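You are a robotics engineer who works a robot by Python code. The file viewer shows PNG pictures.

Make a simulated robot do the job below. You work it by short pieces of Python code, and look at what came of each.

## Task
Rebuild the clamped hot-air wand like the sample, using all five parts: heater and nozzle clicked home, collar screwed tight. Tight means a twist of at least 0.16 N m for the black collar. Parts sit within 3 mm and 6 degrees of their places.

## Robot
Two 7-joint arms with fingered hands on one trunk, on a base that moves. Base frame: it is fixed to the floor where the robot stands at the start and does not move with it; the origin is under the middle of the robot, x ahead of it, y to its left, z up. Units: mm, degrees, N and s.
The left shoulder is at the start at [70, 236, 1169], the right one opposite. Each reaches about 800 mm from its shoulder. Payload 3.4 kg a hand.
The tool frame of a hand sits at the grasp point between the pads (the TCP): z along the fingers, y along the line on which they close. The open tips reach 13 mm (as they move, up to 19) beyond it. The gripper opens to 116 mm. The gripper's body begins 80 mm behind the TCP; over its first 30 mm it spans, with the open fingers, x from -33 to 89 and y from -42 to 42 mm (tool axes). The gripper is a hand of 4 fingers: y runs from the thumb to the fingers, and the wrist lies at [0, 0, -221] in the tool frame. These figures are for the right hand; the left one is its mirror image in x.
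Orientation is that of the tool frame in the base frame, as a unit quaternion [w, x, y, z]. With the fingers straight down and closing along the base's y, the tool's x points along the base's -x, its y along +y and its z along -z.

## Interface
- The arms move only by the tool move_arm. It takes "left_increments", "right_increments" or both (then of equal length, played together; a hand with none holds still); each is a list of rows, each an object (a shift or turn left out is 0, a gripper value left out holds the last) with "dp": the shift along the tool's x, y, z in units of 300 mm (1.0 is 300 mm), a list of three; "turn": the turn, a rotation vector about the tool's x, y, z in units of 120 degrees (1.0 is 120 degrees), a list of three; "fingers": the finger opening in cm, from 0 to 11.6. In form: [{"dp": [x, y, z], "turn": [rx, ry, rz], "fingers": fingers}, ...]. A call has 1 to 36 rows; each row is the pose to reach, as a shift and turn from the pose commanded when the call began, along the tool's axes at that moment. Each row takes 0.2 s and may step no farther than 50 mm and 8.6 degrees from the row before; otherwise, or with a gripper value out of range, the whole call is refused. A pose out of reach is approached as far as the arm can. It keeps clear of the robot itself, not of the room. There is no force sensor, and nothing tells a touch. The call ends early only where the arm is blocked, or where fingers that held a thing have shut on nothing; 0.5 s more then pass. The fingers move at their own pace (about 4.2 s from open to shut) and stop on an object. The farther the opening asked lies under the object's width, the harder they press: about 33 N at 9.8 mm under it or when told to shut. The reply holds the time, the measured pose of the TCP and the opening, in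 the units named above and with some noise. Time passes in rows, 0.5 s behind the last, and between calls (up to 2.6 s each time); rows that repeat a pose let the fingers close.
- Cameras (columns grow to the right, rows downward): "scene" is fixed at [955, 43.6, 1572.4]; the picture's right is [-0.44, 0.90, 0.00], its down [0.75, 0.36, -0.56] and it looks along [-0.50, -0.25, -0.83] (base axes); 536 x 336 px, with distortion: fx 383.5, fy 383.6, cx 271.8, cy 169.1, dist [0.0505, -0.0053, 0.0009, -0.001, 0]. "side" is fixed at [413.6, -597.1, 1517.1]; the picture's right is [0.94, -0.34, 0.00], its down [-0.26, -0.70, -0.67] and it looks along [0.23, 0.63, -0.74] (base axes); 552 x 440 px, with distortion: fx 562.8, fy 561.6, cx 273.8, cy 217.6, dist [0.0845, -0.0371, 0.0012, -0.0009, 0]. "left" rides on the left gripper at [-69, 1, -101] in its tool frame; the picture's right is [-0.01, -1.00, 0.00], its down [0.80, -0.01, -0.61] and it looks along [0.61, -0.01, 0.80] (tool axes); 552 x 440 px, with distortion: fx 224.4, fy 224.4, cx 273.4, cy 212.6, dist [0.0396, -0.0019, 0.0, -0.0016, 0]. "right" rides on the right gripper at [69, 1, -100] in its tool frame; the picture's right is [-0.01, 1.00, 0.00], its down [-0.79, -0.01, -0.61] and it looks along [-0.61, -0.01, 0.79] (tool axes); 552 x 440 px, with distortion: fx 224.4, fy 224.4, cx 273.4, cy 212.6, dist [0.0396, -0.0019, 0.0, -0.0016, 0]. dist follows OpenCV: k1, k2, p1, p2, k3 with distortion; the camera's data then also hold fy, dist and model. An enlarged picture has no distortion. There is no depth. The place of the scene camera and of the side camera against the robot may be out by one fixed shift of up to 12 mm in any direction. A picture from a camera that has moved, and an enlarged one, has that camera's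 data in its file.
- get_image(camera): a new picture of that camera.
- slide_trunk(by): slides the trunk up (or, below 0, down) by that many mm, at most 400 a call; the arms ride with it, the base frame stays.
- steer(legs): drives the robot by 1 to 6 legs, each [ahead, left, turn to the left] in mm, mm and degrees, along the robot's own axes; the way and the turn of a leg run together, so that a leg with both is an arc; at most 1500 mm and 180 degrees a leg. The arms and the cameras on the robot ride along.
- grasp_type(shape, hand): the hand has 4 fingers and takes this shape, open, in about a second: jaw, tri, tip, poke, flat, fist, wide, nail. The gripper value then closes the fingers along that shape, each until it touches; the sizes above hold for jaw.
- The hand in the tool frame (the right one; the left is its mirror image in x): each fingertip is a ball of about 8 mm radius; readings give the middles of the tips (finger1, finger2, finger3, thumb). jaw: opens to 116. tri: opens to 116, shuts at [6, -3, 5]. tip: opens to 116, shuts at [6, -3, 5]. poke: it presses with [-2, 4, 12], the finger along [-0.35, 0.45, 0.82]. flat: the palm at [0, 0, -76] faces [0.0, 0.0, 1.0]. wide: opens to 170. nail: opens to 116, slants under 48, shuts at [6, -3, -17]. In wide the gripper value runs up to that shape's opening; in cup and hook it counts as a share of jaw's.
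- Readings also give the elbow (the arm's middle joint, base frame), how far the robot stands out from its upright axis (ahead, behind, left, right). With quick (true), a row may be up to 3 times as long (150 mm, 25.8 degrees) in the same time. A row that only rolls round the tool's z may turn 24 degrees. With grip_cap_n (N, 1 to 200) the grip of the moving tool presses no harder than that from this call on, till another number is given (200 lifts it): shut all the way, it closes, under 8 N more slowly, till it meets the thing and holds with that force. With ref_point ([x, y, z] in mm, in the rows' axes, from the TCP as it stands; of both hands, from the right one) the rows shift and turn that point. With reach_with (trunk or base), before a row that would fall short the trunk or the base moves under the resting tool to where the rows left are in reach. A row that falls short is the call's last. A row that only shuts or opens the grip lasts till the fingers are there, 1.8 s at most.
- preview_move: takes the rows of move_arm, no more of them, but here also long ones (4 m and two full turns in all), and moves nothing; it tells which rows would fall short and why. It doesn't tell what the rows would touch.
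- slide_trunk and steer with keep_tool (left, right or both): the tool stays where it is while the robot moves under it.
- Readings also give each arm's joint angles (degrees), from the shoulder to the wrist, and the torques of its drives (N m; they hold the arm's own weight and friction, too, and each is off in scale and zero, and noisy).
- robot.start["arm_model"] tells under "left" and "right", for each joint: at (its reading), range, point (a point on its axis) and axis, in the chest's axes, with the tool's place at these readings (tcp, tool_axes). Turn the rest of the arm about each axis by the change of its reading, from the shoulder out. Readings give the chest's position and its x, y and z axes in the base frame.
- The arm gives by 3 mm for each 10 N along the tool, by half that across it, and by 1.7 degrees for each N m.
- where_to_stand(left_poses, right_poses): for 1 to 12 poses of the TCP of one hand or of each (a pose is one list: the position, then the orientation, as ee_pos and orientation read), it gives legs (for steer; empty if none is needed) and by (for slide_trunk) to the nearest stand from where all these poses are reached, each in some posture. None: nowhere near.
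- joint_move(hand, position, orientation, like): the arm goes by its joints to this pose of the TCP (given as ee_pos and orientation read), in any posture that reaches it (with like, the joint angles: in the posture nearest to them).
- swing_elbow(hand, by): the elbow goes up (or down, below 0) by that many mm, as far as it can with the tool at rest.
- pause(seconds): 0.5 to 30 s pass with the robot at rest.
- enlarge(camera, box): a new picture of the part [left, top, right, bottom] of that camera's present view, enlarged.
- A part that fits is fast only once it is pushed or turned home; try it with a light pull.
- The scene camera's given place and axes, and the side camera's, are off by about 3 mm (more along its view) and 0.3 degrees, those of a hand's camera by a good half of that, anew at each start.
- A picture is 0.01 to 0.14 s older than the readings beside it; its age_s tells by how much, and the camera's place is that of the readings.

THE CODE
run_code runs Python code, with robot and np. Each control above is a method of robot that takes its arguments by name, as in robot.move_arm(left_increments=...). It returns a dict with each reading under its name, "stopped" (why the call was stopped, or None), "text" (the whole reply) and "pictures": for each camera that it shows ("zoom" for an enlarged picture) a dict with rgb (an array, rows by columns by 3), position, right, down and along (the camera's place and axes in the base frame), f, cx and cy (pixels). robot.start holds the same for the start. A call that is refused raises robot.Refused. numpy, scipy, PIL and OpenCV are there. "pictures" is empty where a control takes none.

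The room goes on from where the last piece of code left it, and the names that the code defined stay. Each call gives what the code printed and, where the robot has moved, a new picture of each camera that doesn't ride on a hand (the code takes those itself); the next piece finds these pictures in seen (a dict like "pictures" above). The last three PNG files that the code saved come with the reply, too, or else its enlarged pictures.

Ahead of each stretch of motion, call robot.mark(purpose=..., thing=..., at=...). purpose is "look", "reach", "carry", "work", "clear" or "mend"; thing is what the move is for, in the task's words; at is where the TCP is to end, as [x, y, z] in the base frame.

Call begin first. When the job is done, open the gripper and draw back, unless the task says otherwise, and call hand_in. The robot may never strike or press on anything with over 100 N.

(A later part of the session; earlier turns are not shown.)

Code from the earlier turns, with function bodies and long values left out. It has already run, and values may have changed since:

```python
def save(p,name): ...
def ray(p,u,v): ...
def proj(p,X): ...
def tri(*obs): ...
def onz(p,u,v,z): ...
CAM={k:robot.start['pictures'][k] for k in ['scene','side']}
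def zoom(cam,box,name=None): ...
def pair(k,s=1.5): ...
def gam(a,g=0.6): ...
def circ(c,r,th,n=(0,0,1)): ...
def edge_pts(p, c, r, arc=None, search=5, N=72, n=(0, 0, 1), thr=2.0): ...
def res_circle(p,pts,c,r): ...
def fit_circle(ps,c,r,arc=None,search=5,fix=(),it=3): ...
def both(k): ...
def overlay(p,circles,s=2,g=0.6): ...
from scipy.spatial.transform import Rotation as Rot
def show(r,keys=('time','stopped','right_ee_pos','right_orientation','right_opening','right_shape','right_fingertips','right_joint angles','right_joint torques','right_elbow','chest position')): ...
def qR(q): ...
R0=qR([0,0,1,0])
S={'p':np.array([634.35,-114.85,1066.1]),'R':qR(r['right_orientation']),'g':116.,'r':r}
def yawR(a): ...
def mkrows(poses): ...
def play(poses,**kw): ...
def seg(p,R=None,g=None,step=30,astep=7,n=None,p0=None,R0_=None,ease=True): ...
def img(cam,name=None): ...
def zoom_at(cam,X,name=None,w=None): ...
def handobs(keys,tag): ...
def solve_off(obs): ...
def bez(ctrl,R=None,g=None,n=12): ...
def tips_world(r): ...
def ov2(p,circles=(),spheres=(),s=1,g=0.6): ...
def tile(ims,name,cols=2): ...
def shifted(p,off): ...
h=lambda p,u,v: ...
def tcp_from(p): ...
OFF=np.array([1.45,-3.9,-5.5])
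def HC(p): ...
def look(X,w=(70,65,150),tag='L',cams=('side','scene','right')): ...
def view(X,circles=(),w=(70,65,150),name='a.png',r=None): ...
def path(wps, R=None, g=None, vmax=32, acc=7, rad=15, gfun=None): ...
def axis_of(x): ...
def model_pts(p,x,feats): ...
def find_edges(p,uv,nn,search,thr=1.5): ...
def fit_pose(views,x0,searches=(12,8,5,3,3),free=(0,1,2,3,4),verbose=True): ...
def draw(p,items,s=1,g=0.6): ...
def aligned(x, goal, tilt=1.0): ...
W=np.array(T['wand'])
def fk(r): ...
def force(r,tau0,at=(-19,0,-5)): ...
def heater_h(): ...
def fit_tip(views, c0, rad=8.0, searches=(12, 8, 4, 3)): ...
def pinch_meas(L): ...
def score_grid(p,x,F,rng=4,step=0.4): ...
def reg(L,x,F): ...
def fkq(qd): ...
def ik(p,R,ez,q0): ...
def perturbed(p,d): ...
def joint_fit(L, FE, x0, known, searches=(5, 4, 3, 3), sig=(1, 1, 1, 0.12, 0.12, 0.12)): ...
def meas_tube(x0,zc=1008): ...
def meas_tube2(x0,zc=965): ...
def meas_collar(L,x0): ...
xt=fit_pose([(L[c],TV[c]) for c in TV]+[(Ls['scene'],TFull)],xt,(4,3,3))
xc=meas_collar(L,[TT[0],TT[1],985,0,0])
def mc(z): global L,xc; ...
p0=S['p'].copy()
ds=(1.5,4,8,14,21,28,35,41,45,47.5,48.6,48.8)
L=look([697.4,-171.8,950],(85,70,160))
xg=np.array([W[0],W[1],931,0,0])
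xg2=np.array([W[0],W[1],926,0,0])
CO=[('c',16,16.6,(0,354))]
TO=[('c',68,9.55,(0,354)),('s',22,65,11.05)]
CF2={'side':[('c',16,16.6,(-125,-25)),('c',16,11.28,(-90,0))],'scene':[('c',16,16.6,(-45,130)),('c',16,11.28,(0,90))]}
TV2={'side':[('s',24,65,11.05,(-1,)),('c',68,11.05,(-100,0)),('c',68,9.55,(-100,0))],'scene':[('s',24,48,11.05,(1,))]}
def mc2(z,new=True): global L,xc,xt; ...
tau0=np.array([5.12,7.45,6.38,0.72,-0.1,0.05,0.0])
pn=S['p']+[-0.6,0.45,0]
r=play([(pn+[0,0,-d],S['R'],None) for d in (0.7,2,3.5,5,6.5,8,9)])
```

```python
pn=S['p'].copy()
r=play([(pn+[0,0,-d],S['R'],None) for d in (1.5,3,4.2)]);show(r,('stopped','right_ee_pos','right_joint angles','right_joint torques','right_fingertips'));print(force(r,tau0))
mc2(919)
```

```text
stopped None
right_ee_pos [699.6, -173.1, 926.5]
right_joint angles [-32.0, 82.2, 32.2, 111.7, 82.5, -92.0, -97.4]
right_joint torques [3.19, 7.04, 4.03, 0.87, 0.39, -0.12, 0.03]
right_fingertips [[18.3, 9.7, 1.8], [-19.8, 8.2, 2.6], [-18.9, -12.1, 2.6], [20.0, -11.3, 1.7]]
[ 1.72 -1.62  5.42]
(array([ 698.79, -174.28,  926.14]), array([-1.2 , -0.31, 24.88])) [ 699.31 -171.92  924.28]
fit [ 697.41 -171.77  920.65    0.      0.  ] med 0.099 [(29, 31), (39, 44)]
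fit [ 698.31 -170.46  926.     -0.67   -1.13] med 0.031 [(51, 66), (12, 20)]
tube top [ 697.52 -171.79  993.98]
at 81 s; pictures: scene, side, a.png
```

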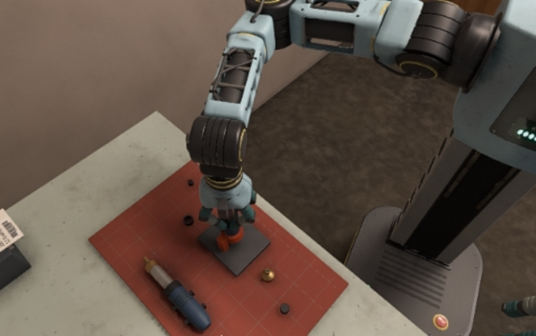

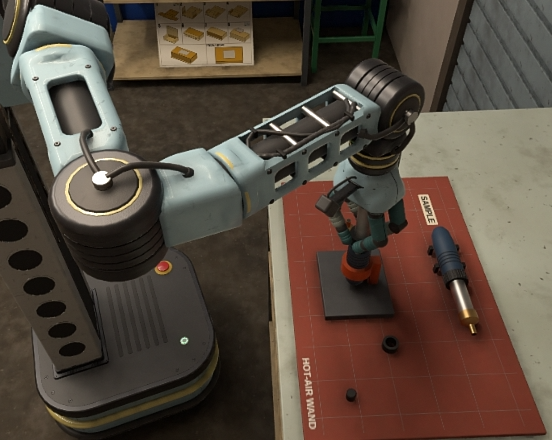

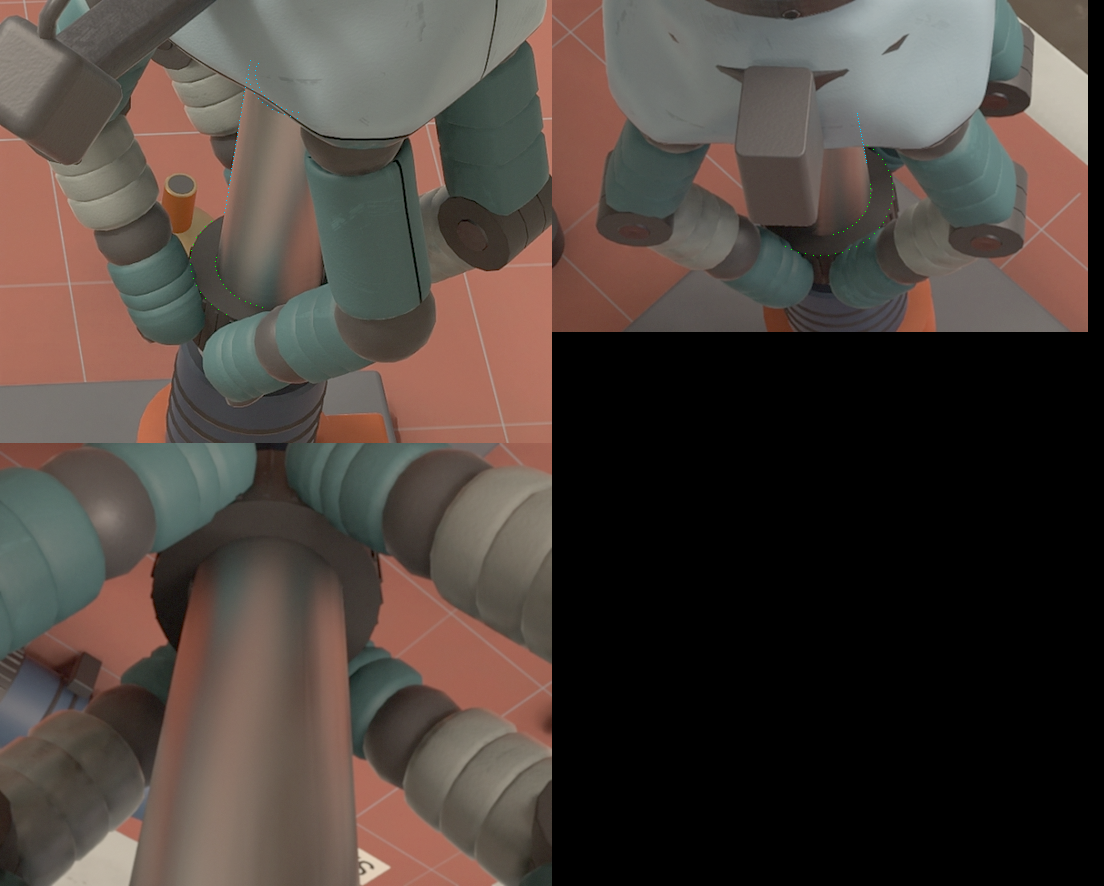

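```python
def mkrows(poses):
    rows=[];prev=np.zeros(3)
    for p,R,g in poses:
        rv=(S['R'].inv()*R).as_rotvec(degrees=True);n=np.linalg.norm(rv)
        if n>1e-6:
            alt=rv*(1-360/n)
            if np.linalg.norm(alt-prev)<np.linalg.norm(rv-prev): rv=alt
        prev=rv
        d={'dp':[float(x) for x in S['R'].inv().apply(np.array(p)-S['p'])/300],'turn':[float(x) for x in rv/120]}
        if g is not None: d['fingers']=float(g)/10
        rows.append(d)
    return rows
def prof(total,step,acc=None):
    acc=acc or step/2;n=1
    while True:
        v=np.minimum(step,acc*np.minimum(np.arange(1,n+1),np.arange(n,0,-1)))
        if v.sum()>=abs(total): break
        n+=1
    return np.cumsum(v)*total/v.sum()
def screw(angs,c,pitch=0,g=None):
    out=[]
    for a in angs:
        Q=Rot.from_euler('z',-a,degrees=True)
        out.append((c+Q.apply(S['p']-c)+[0,0,-pitch*a/360],Q*S['R'],g))
    return out
AX=S['p']+[-0.1,-1.6,0]
robot.mark(purpose='work',thing='collar',at=[float(v) for v in AX+[0,0,-2]])
try:
    r=play(screw(prof(155,14),AX,0.5),grip_cap_n=11)
except robot.Refused as e:
    print('refused',e);r=play(screw(prof(155,8.4),AX,0.5),grip_cap_n=11)
show(r);print(force(r,tau0,(0,0,-5)))
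L=look([697.4,-171.8,945],(85,70,160));print(tcp_from(CAM['right']),S['p'])
xg=np.array([W[0],W[1],920.65,0,0])
tile([draw(L[c],[(xg,CO)]) for c in L],'a.png')
```

```text
time 84.2
stopped None
right_ee_pos [700.7, -176.6, 925.7]
right_orientation [-0.01, 0.906, 0.424, -0.005]
right_opening 15.3
right_shape tri
right_fingertips [[18.3, 9.7, 1.8], [-19.8, 8.2, 2.6], [-19.4, -11.4, 1.4], [20.0, -11.3, 1.7]]
right_joint angles [-28.1, 83.7, 27.9, 108.6, 85.5, -92.0, 55.4]
right_joint torques [4.11, 7.27, 4.14, 1.07, 0.74, -0.06, 0.05]
right_elbow [402.2, -234.9, 1144.1]
chest position [319.5, 276.5, 1169.4]
[ 1.47 -3.19  4.03]
(array([ 701.91, -175.13,  925.  ]), array([  -0.63,    1.35, -129.86])) [ 699.79 -175.01  924.06]
at 84 s; pictures: scene, side, a.png
```

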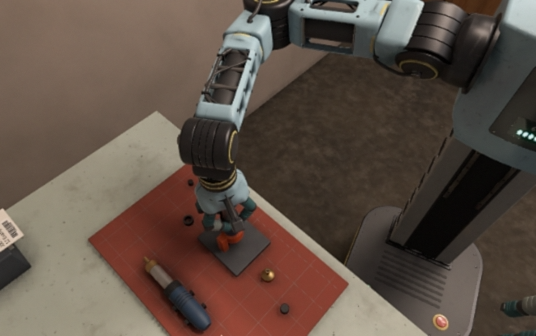

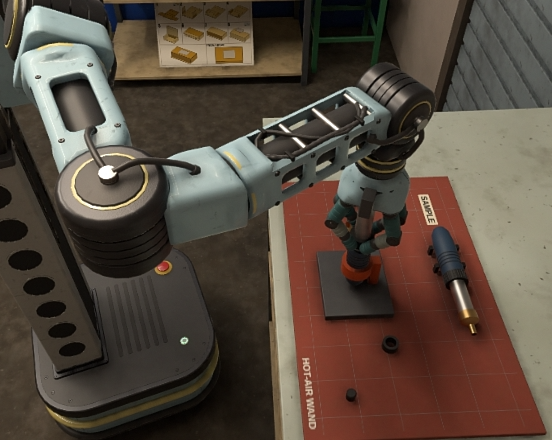

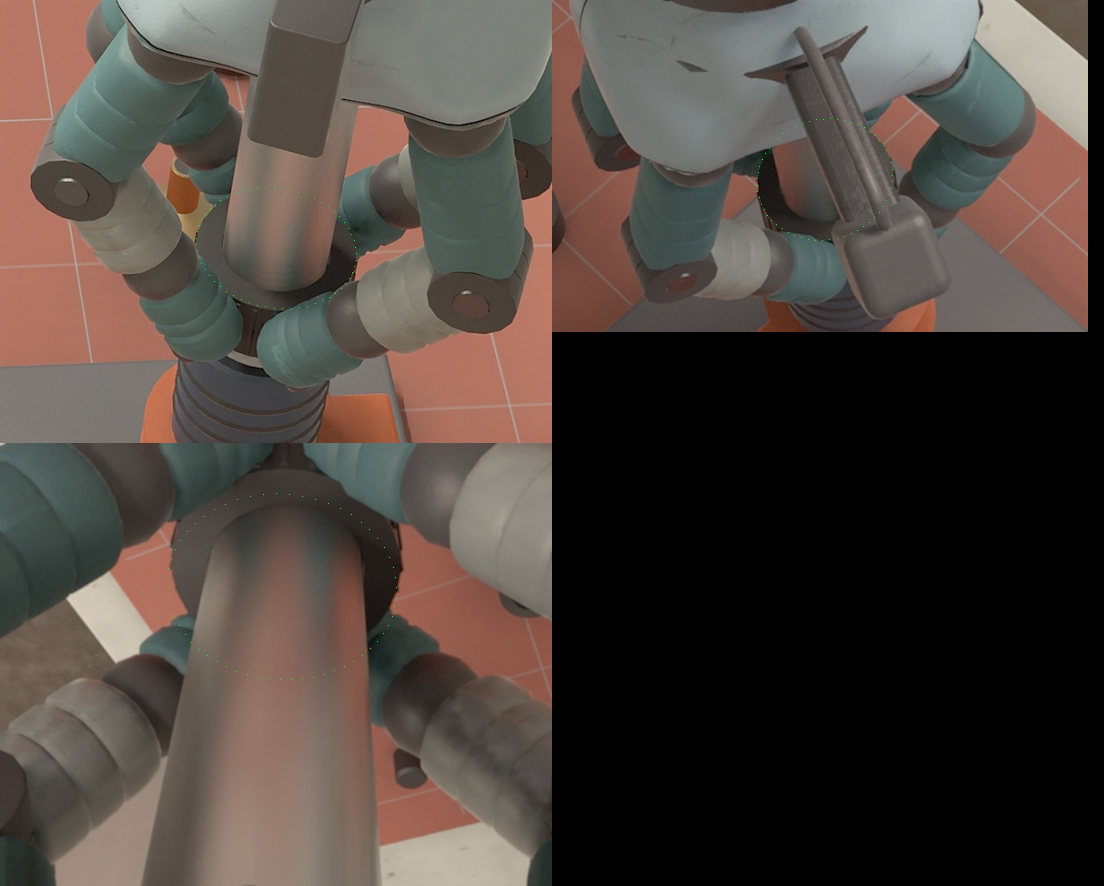

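```python
def collar_z(L,z0):
    best=[]
    for c in ('side','scene'):
        Fc=[('c',16,16.6,(-120,120)),('c',16,11.28,(-80,80))]
        x=fit_pose([(L[c],Fc)],[W[0]+0.03,W[1],z0,0,0],(6,4,3,2,2),free=(2,),verbose=False);best.append(x[2])
    print('collar z',np.round(best,2));return best[0]
zc=collar_z(L,920.2)
AX=AX+[0.1,-0.3,0]
r=play(screw(prof(110,20,8),AX,1.0));show(r);print(force(r,tau0,(0,0,-5)))
L=look([697.4,-171.8,940],(75,65,160));print(tcp_from(CAM['right']),S['p'])
zc=collar_z(L,zc-0.5)
tile([draw(L[c],[(np.array([W[0],W[1],zc,0,0]),CO)]) for c in L],'a.png')
```

```text
collar z [919.93 920.33]
time 86.3
stopped None
right_ee_pos [698.5, -176.1, 925.0]
right_orientation [-0.009, 0.867, -0.499, 0.005]
right_opening 15.3
right_shape tri
right_fingertips [[18.3, 9.7, 1.8], [-19.8, 8.2, 2.6], [-19.4, -11.4, 1.4], [20.0, -11.3, 1.7]]
right_joint angles [-27.7, 79.4, 29.8, 110.9, 82.0, -93.7, 165.3]
right_joint torques [4.5, 7.57, 5.08, 1.08, 0.38, -0.33, 0.06]
right_elbow [390.7, -230.2, 1125.5]
chest position [319.9, 276.6, 1169.3]
[ 2.15 -1.57  1.33]
(array([ 698.77, -176.  ,  924.63]), array([ -0.58,  -1.29, 120.21])) [ 698.02 -173.87  923.76]
collar z [918.98 920.1 ]
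at 86 s; pictures: scene, side, a.png
```

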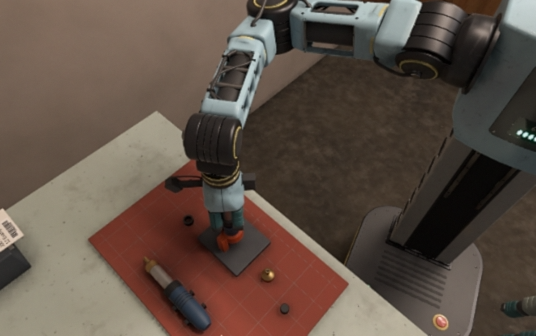

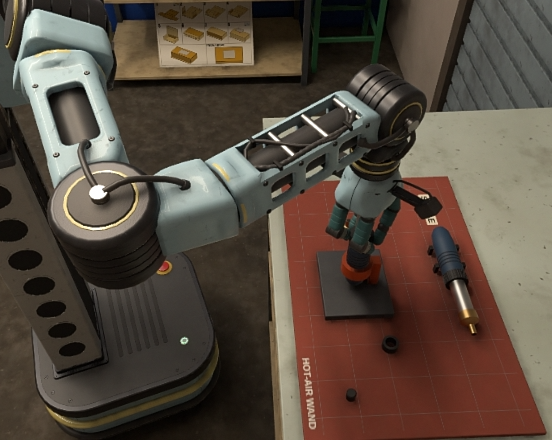

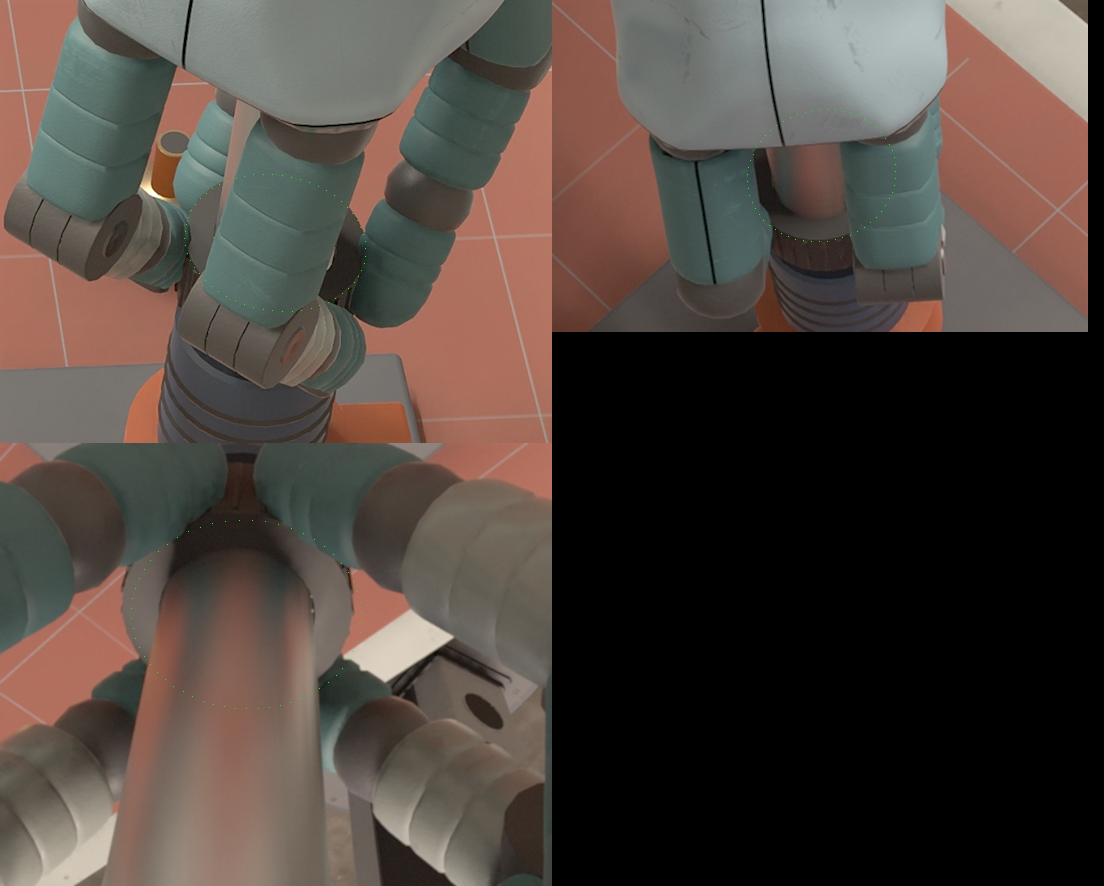

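```python
def rewind(yaw_from,yaw_to,p_to,g=30):
    p0=S['p'].copy();E=(yawR(yaw_from).inv()*S['R']).as_rotvec()
    out=[(p0,S['R'],g)]
    an=prof(yaw_to-yaw_from,23,11)
    for a in an:
        u=a/an[-1];out.append((p0+(np.array(p_to)-p0)*min(1,2*u),yawR(yaw_from+a)*Rot.from_rotvec(E*(1-u)),g))
    return out
AX=np.array([699.4,-174.0,925.0])
robot.mark(purpose='work',thing='collar',at=[float(v) for v in AX])
r=play(rewind(-240,88,AX));show(r)
print((tips_world(r)-OFF).mean(0));tau0=np.array(r['right_joint torques'])
L=look([697.4,-171.8,940],(75,65,160));print(tcp_from(CAM['right']),S['p'])
zc=collar_z(L,919.3)
tile([draw(L[c],[(np.array([W[0],W[1],zc,0,0]),CO)]) for c in L],'a.png')
```

```text
time 91.0
stopped None
right_ee_pos [698.9, -176.0, 924.1]
right_orientation [0.0, -0.693, 0.721, 0.002]
right_opening 30.0
right_shape tri
right_fingertips [[18.7, 22.9, 4.7], [-18.8, 23.3, 5.2], [-19.2, -22.7, 5.1], [18.9, -23.4, 5.6]]
right_joint angles [-30.6, 82.5, 30.7, 110.3, 83.9, -92.1, -161.5]
right_joint torques [5.95, 7.69, 6.81, 0.72, -0.09, -0.04, -0.03]
right_elbow [397.6, -230.3, 1138.7]
chest position [319.9, 274.9, 1170.5]
[ 697.41 -171.98  924.45]
(array([ 701.47, -176.73,  924.88]), array([ 0.04, -0.01, 87.8 ])) [ 699.4 -174.   925. ]
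collar z [919.48 919.89]
at 91 s; pictures: scene, side, a.png
```

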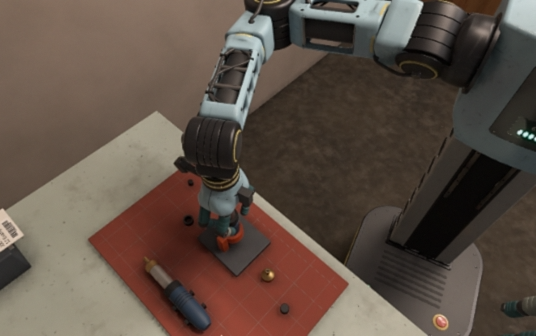

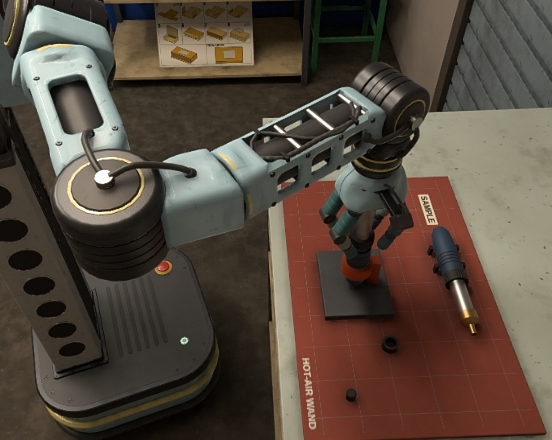

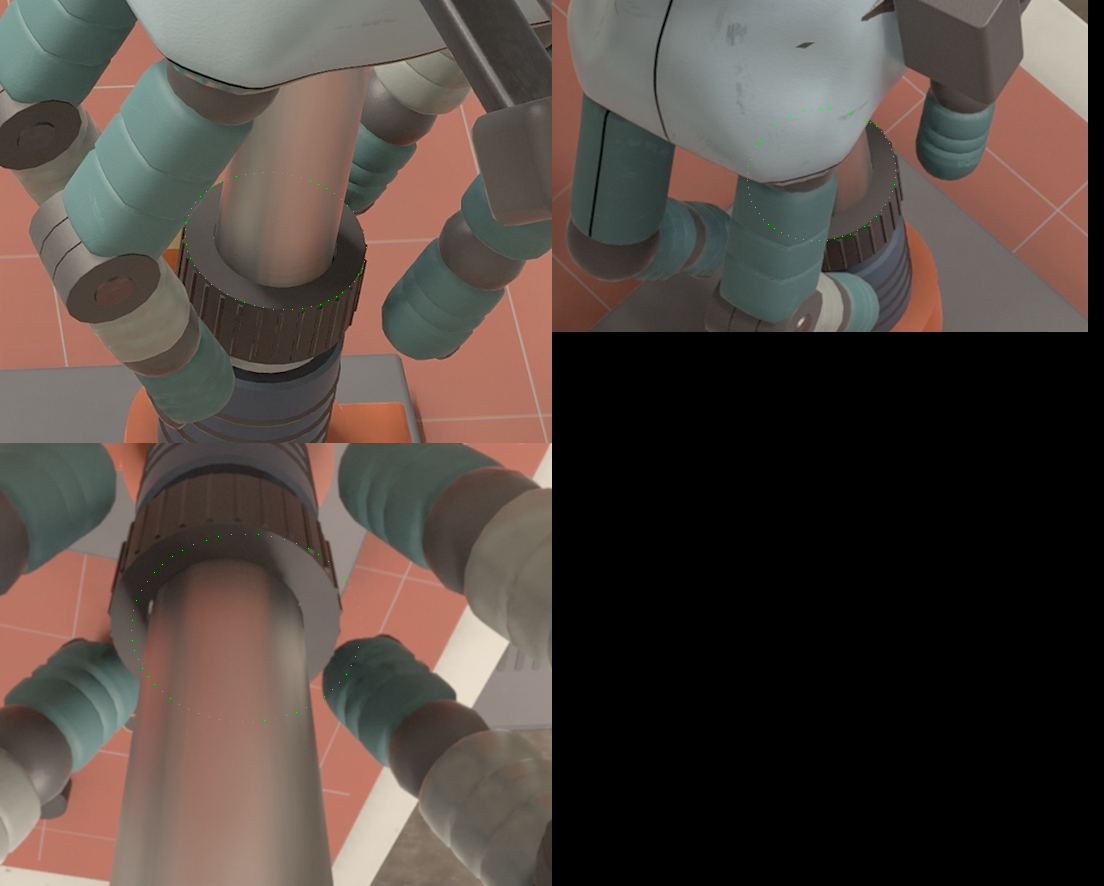

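```python
def stroke(ang,cap=12,close=True,step=22,pitch=1.5,g=8):
    ps=[(S['p'].copy(),S['R'],g)] if close else []
    r=play(ps+screw(prof(ang,step,8),S['p'].copy(),pitch,g),grip_cap_n=cap);show(r,('stopped','right_ee_pos','right_opening','right_fingertips','right_joint angles','right_joint torques'));print(force(r,tau0,(0,0,-5)))
    return r
def chk(z):
    global L,zc
    L=look([697.4,-171.8,938],(70,60,160));print(tcp_from(CAM['right']),S['p'])
    zc=collar_z(L,z)
    tile([draw(L[c],[(np.array([W[0],W[1],zc,0,0]),CO)]) for c in L],'a.png')
r=stroke(328);chk(918.1)
```

```text
stopped None
right_ee_pos [699.2, -175.3, 922.3]
right_opening 12.0
right_fingertips [[19.1, 9.8, 3.2], [-18.2, 9.2, 3.3], [-19.2, -9.7, 2.5], [19.2, -10.7, 2.7]]
right_joint angles [-26.9, 81.2, 27.5, 110.1, 82.9, -92.9, 166.0]
right_joint torques [5.99, 8.34, 6.92, 0.19, -0.46, -0.04, 0.07]
[-0.44  1.62 -0.02]
(array([ 700.37, -175.77,  922.93]), array([  0.16,  -0.1 , 120.02])) [ 699.4  -174.    923.63]
collar z [918.11 918.63]
at 96 s; pictures: scene, side, a.png
```

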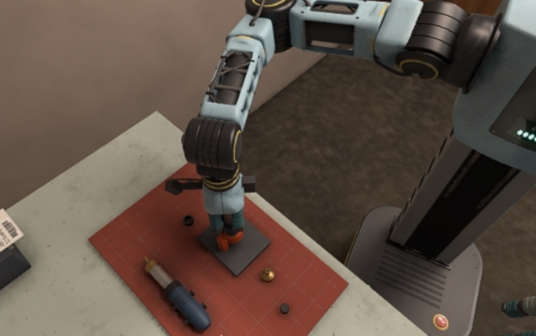

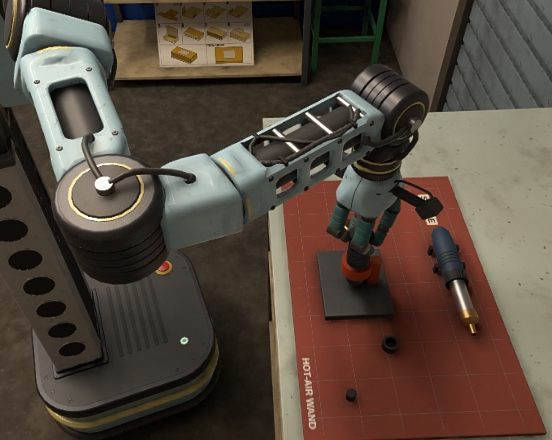

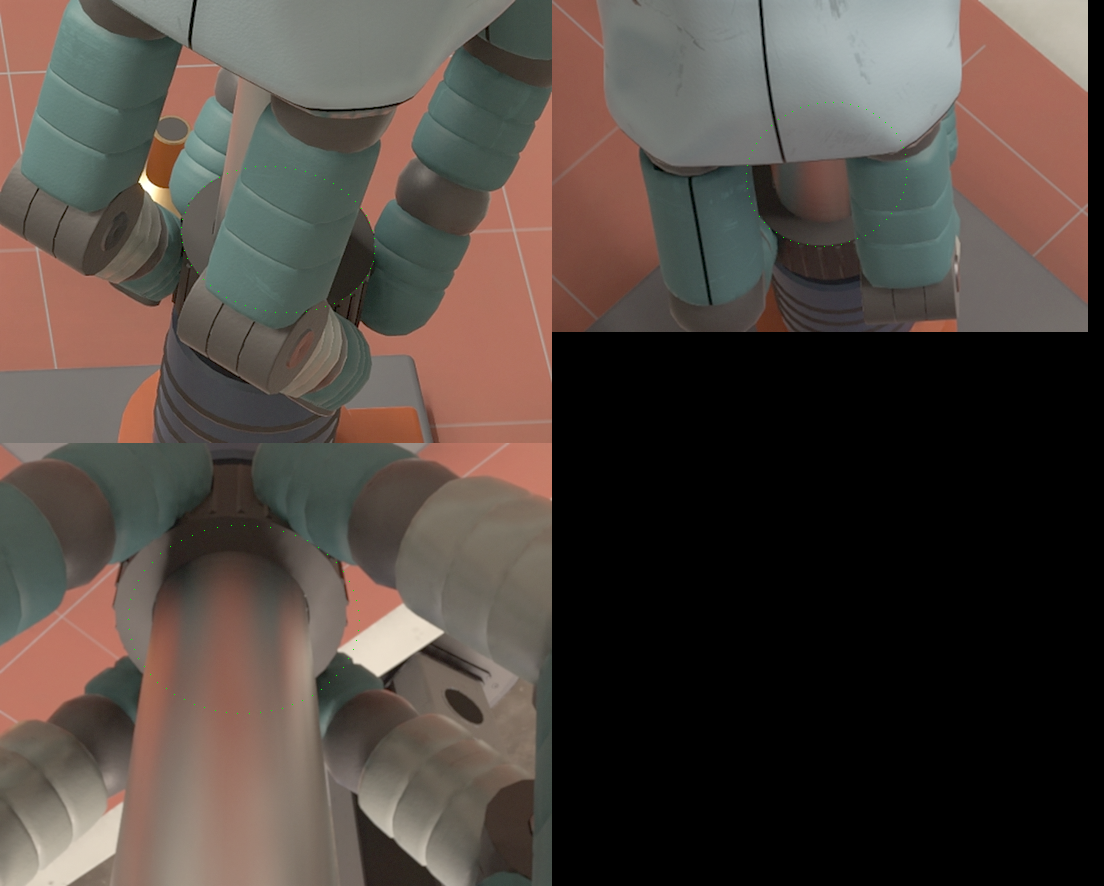

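```python
r=play(rewind(-240,88,S['p']+[0,0.15,0.2]));show(r,('stopped','right_joint angles','right_joint torques'))
if not r['stopped']:
    tau0=np.array(r['right_joint torques'])
    chk(918.1)
    r=stroke(328);chk(916.8)
```

```text
stopped None
right_joint angles [-29.8, 82.1, 29.8, 110.2, 83.6, -92.1, -161.7]
right_joint torques [5.92, 8.05, 6.45, 0.41, 0.01, 0.03, 0.04]
(array([ 699.93, -176.29,  923.24]), array([ 0.17, -0.09, 87.88])) [ 699.4  -173.85  923.83]
collar z [918.11 918.52]
stopped None
right_ee_pos [699.9, -176.0, 921.9]
right_opening 10.8
right_fingertips [[18.5, 11.1, 2.8], [-19.7, 11.6, 3.1], [-19.0, -10.6, 3.8], [18.8, -11.2, 3.1]]
right_joint angles [-29.2, 81.7, 29.4, 110.4, 83.0, -92.2, 166.3]
right_joint torques [5.95, 8.51, 6.44, -0.12, -0.47, -0.19, 0.0]
[ 0.36  2.25 -0.19]
(array([ 700.15, -175.96,  923.64]), array([ -0.29,  -0.06, 119.89])) [ 699.4  -173.85  922.47]
collar z [916.68 917.37]
at 106 s; pictures: scene, side, a.png
```

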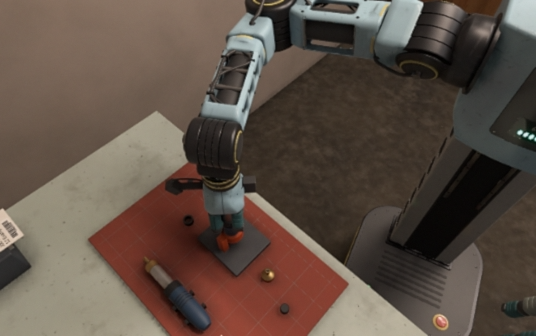

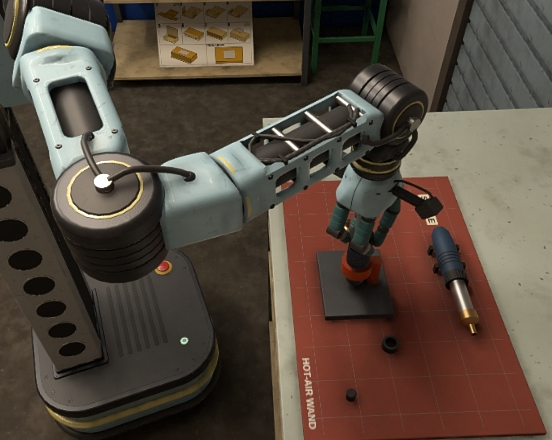

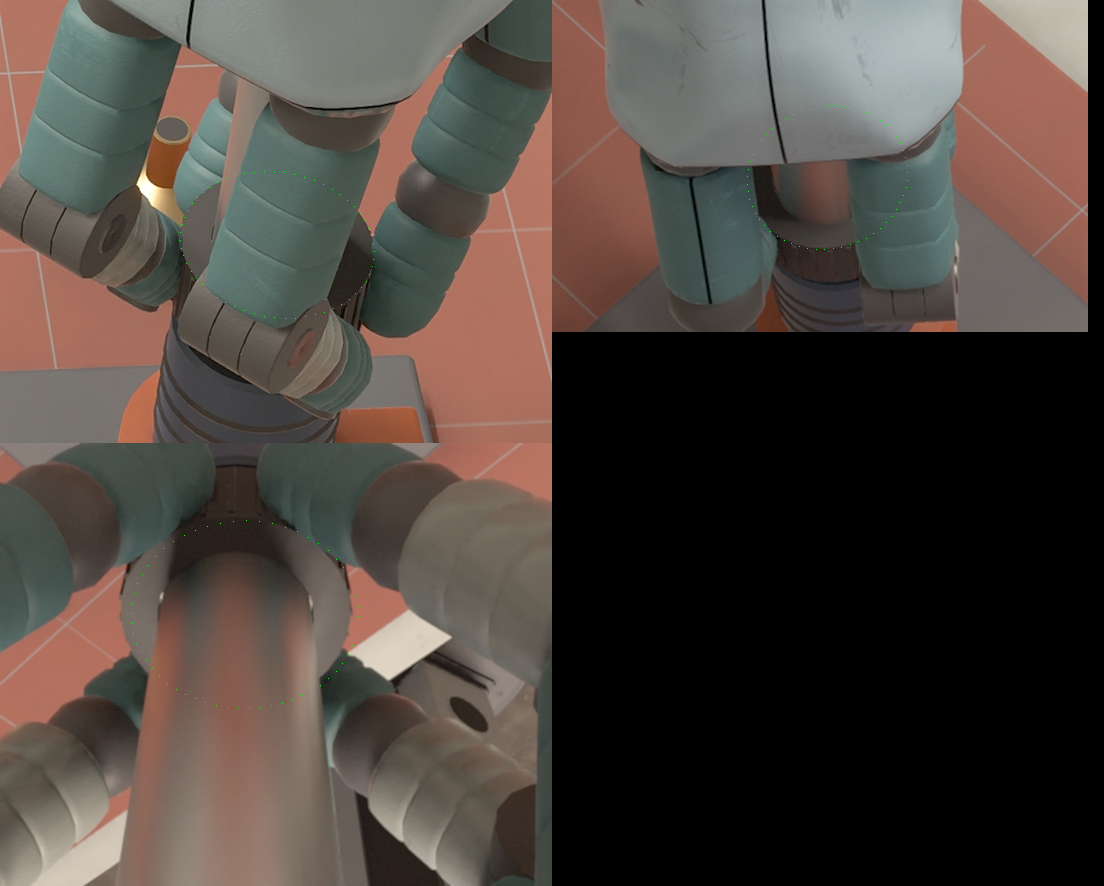

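```python
r=play(rewind(-240,60,S['p']+[0,0.15,0.2]));show(r,('stopped','right_joint angles','right_joint torques'))
YAW=60
if not r['stopped']:
    tau0=np.array(r['right_joint torques'])
    chk(916.7)
    r=stroke(140,cap=17);YAW-=140;chk(916.2)
```

```text
stopped None
right_joint angles [-31.5, 82.6, 31.0, 110.2, 83.8, -91.3, -133.5]
right_joint torques [5.98, 7.87, 6.45, 0.4, 0.01, 0.01, 0.03]
(array([ 699.68, -176.12,  921.93]), array([ 0.17, -0.01, 59.83])) [ 699.4  -173.7   922.67]
collar z [916.71 917.22]
stopped None
right_ee_pos [699.8, -174.9, 920.8]
right_opening 11.5
right_fingertips [[19.6, 9.8, 2.7], [-19.1, 9.4, 3.5], [-19.2, -10.7, 3.3], [18.8, -10.7, 2.2]]
right_joint angles [-29.0, 82.4, 28.5, 109.9, 83.6, -91.7, 5.9]
right_joint torques [6.68, 7.98, 7.44, 0.02, -0.36, -0.2, 0.12]
[ 0.43  1.79 -2.69]
(array([ 700.84, -175.51,  920.56]), array([ -0.05,   0.27, -79.71])) [ 699.4  -173.7   922.08]
collar z [916.12 916.93]
at 113 s; pictures: scene, side, a.png
```

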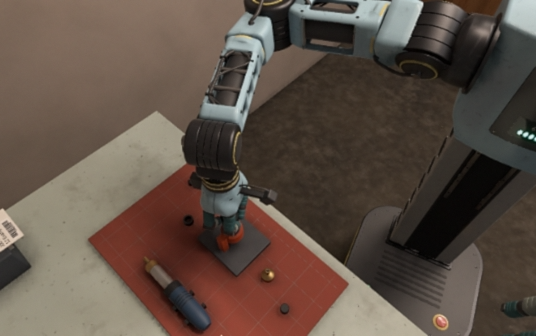

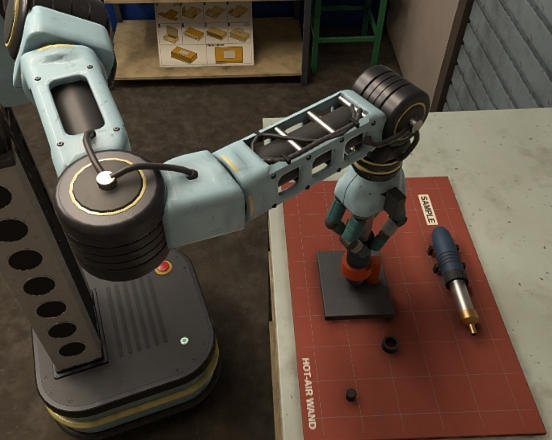

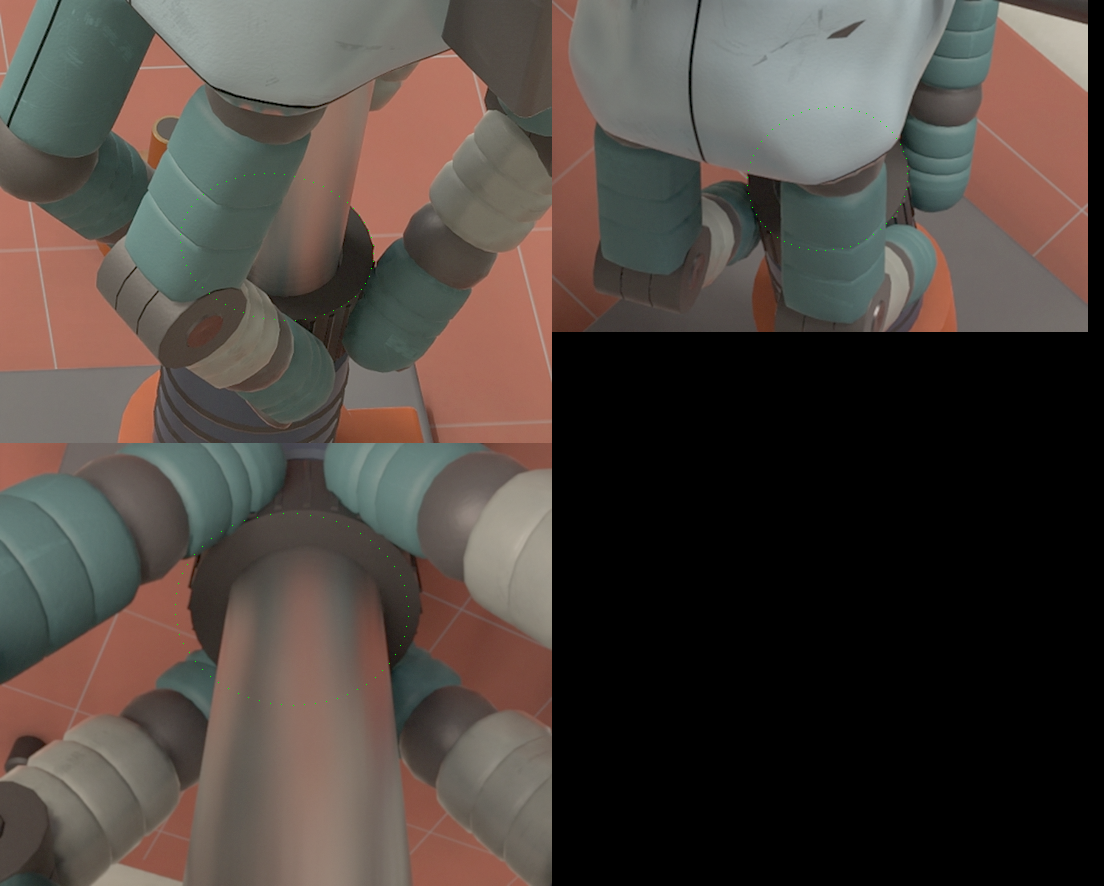

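```python
hist=[]
def handcrop():
    return gam(zoom('right',[225,135,330,219])['rgb'],0.5)
ims=[handcrop()]
for i in range(3):
    r=play(screw([4,8,12],S['p'].copy(),0),grip_cap_n=17);YAW-=12
    t7=r['right_joint torques'][6];print(YAW,r['right_joint angles'][6],r['right_joint torques'],r['right_fingertips'],r['stopped'])
    ims.append(handcrop())
    if t7>=0.27 or r['stopped']: break
tile(ims,'a.png')
```

```text
-92 18.1 [5.71, 8.19, 6.24, 0.76, 0.43, -0.26, 0.23] [[19.6, 9.8, 2.7], [-19.1, 11.1, 3.0], [-19.6, -10.5, 2.7], [18.8, -10.7, 2.2]] None
-104 30.0 [5.55, 8.37, 7.05, 1.0, 0.37, -0.28, 0.31] [[19.6, 9.8, 2.7], [-19.1, 11.1, 3.0], [-19.6, -10.5, 2.7], [18.8, -10.7, 2.2]] None
at 116 s; pictures: scene, side, a.png
```

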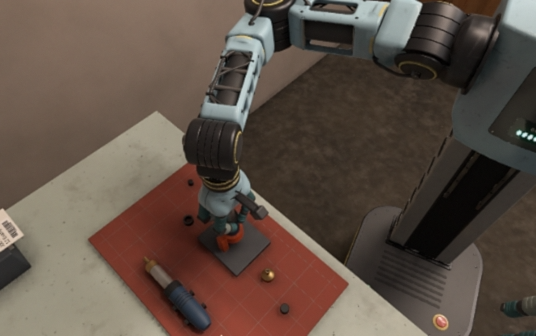

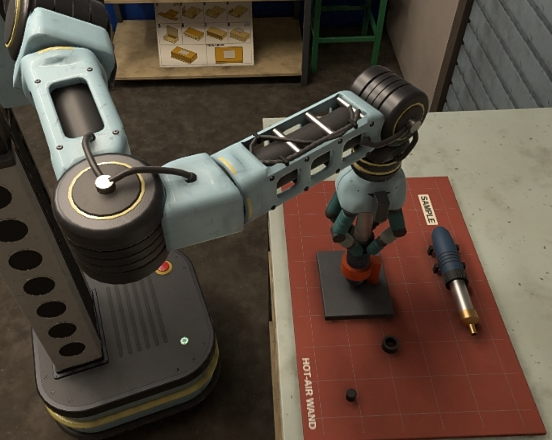

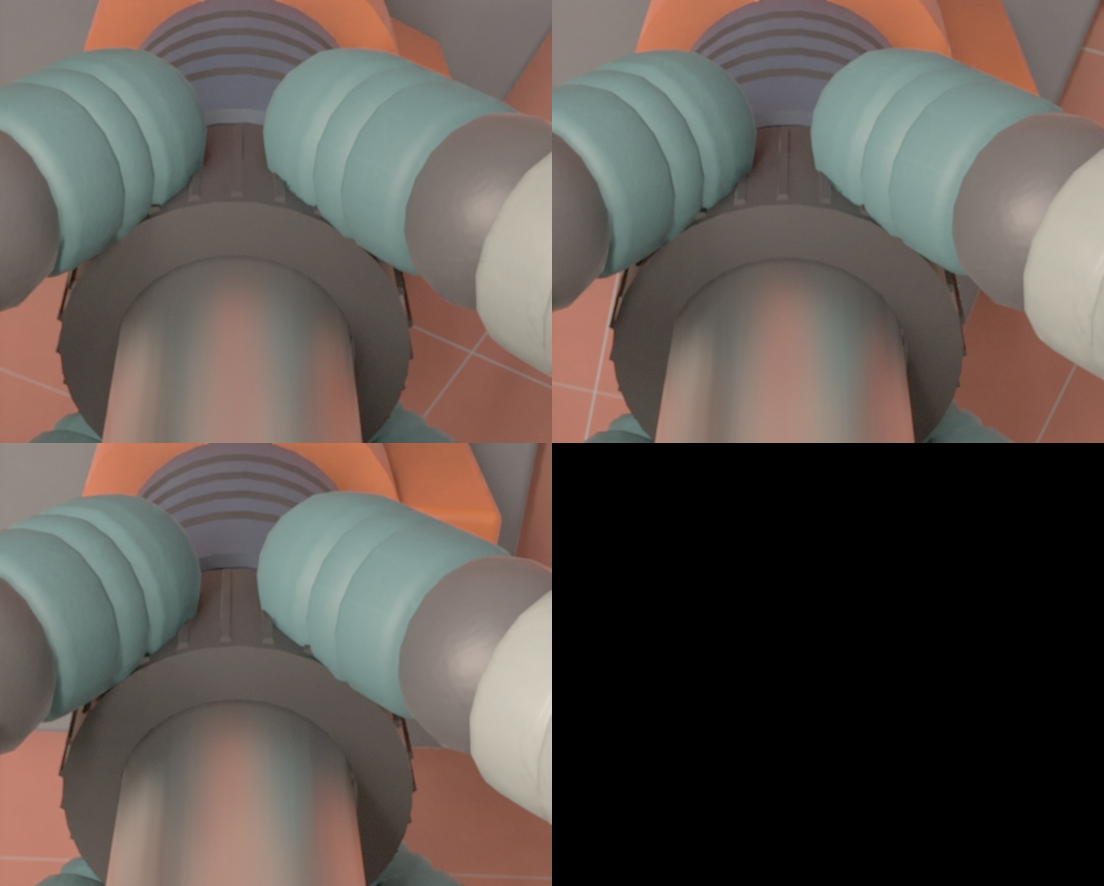

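```python
p1=S['p'].copy()
robot.mark(purpose='clear',thing='collar',at=[float(p1[0]),float(p1[1]),1018.])
r=play([(p1,S['R'],34)]+seg(np.r_[p1[:2],1018],yawR(-66),34,n=7));show(r,('stopped','right_ee_pos','right_opening','right_joint angles','right_joint torques'))
if not r['stopped']:
    NZ=np.array([732.55,-74.6,814.15])
    tg=np.array([NZ[0],NZ[1],822.6])+[20.6,-2.2,0]
    ps_=path([[735,-110,1016],tg+[0,0,110],tg+[0,0,20]],R0,34,rad=40,vmax=36)
    t=robot.preview_move(right_increments=mkrows(ps_+[(tg,R0,34)]))['text'];print(t,len(ps_))
    for p_,R_,g_ in ps_: print(p_,(R_*R0.inv()).as_rotvec(degrees=True)[2].round())
```

```text
stopped None
right_ee_pos [699.9, -175.9, 1018.4]
right_opening 34.3
right_joint angles [-21.8, 86.4, 36.8, 108.8, 91.6, -105.1, -6.8]
right_joint torques [6.23, 8.81, 6.42, -0.17, 0.1, -0.1, -0.04]
every row is in reach
right fingertips at the last pose, as now bent (base frame): [[734.0, -53.0, 817.0], [772.0, -53.0, 817.0], [772.0, -103.0, 817.0], [734.0, -103.0, 818.0]] 15
[ 700.92 -170.97 1017.91] -65.0
[ 705.21 -163.3  1017.67] -63.0
[ 711.84 -151.43 1017.3 ] -59.0
[ 720.36 -136.19 1016.14] -54.0
[ 729.84 -119.18 1009.85] -49.0
[ 738.26 -103.99  995.42] -43.0
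[744.01 -93.53 974.62] -36.0
[748.45 -85.39 951.96] -30.0
[751.46 -79.89 928.74] -23.0
[752.91 -77.24 906.2 ] -17.0
[753.15 -76.8  885.64] -12.0
[753.15 -76.8  868.12] -7.0
[753.15 -76.8  854.52] -3.0
[753.15 -76.8  845.73] -1.0
[753.15 -76.8  842.6 ] 0.0
at 119 s; pictures: scene, side
```

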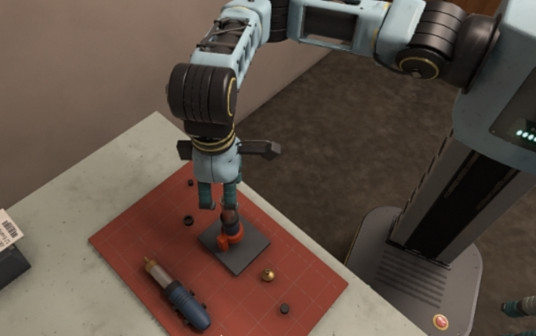

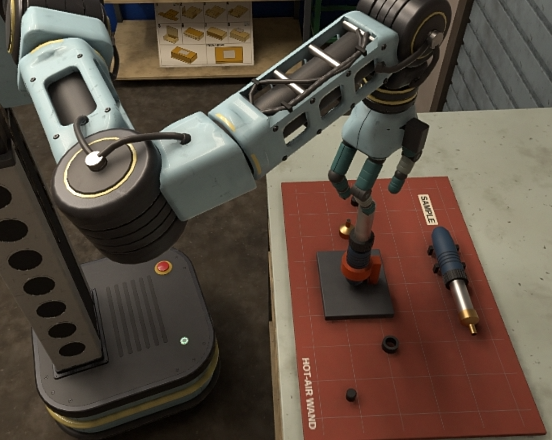

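```python
robot.mark(purpose='reach',thing='nozzle',at=[float(v) for v in tg])
r=play(ps_);show(r)
L=view([NZ[0],NZ[1],835],[[NZ[0],NZ[1],826.5,12.8]])
NX=np.array([732.5,-74.61,814.15,0,0]);NR=[('c',12.35,12.8,(90,270)),('c',32.3,3.55,(0,354))]
reg(L,NX,NR);pm=pinch_meas(L);e=np.array([NZ[0],NZ[1],822.6])-pm;print(pm,e)
```

```text
time 122.1
stopped None
right_ee_pos [752.8, -77.4, 841.5]
right_orientation [0.001, 0.003, 1.0, 0.0]
right_opening 34.3
right_shape tri
right_fingertips [[18.8, 25.1, 5.1], [-19.3, 25.2, 5.1], [-19.2, -26.0, 5.2], [19.3, -25.7, 4.7]]
right_joint angles [-55.1, 119.5, 26.6, 105.4, 99.3, -55.3, -57.0]
right_joint torques [8.71, 3.71, 5.27, -0.73, -0.08, 0.03, -0.03]
right_elbow [521.7, -190.9, 1230.0]
chest position [320.4, 276.0, 1170.6]
pinch [732.31 -73.69 842.06]
tcp now (array([752.38, -80.19, 840.99]), array([-0.03, -0.04, -0.21])) cmd [753.15 -76.8  842.6 ]
hand cam reg [-1.38 -1.25]
(array([733.06, -49.73, 843.14]), 0.053) (array([732.52, -99.93, 843.84]), 0.086)
[732.79 -74.83 843.49] [ -0.24   0.23 -20.89]
at 122 s; pictures: scene, side, a.png
```

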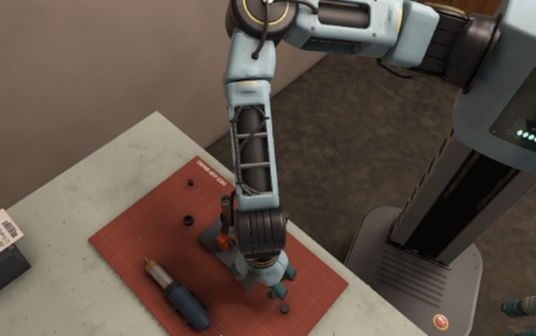

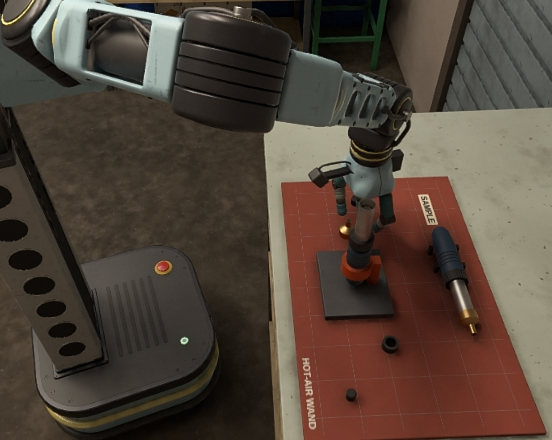

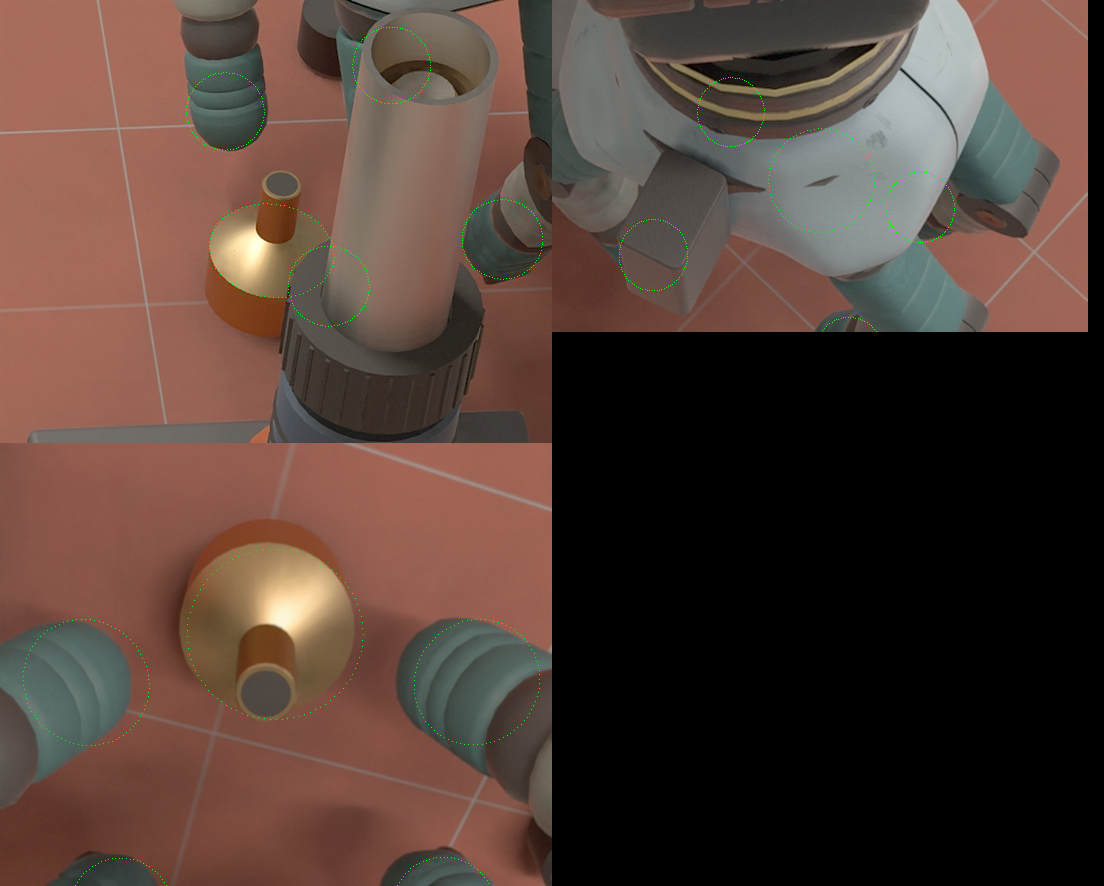

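```python
tau0=np.array(r['right_joint torques'])
p1=S['p']+[-0.3,0.3,-20.8]
r=play(seg(p1,R0,31,n=4)+[(p1,R0,31)]);show(r,('stopped','right_ee_pos','right_opening','right_fingertips','right_joint torques'));print(force(r,tau0))
L=view([NZ[0],NZ[1],828],[[NZ[0],NZ[1],826.5,12.8]])
reg(L,NX,NR);pm=pinch_meas(L);e=np.array([NZ[0],NZ[1],822.3])-pm;print(pm,e)
```

```text
stopped None
right_ee_pos [751.7, -78.3, 822.2]
right_opening 29.9
right_fingertips [[18.8, 22.9, 4.3], [-19.5, 23.5, 5.2], [-18.9, -23.2, 4.5], [18.4, -22.9, 4.9]]
right_joint torques [8.25, 3.9, 4.34, -1.08, 0.01, 0.01, 0.05]
[0.24 0.09 1.92]
pinch [731.66 -74.28 823.06]
tcp now (array([752.39, -79.03, 821.28]), array([ 0.05, -0.11, -0.27])) cmd [752.85 -76.5  821.8 ]
hand cam reg [-0.57 -0.92]
(array([731.98, -50.88, 823.6 ]), 0.054) (array([732.91, -97.42, 821.31]), 0.092)
[732.45 -74.15 822.46] [ 0.1  -0.45 -0.16]
at 123 s; pictures: scene, side, a.png
```

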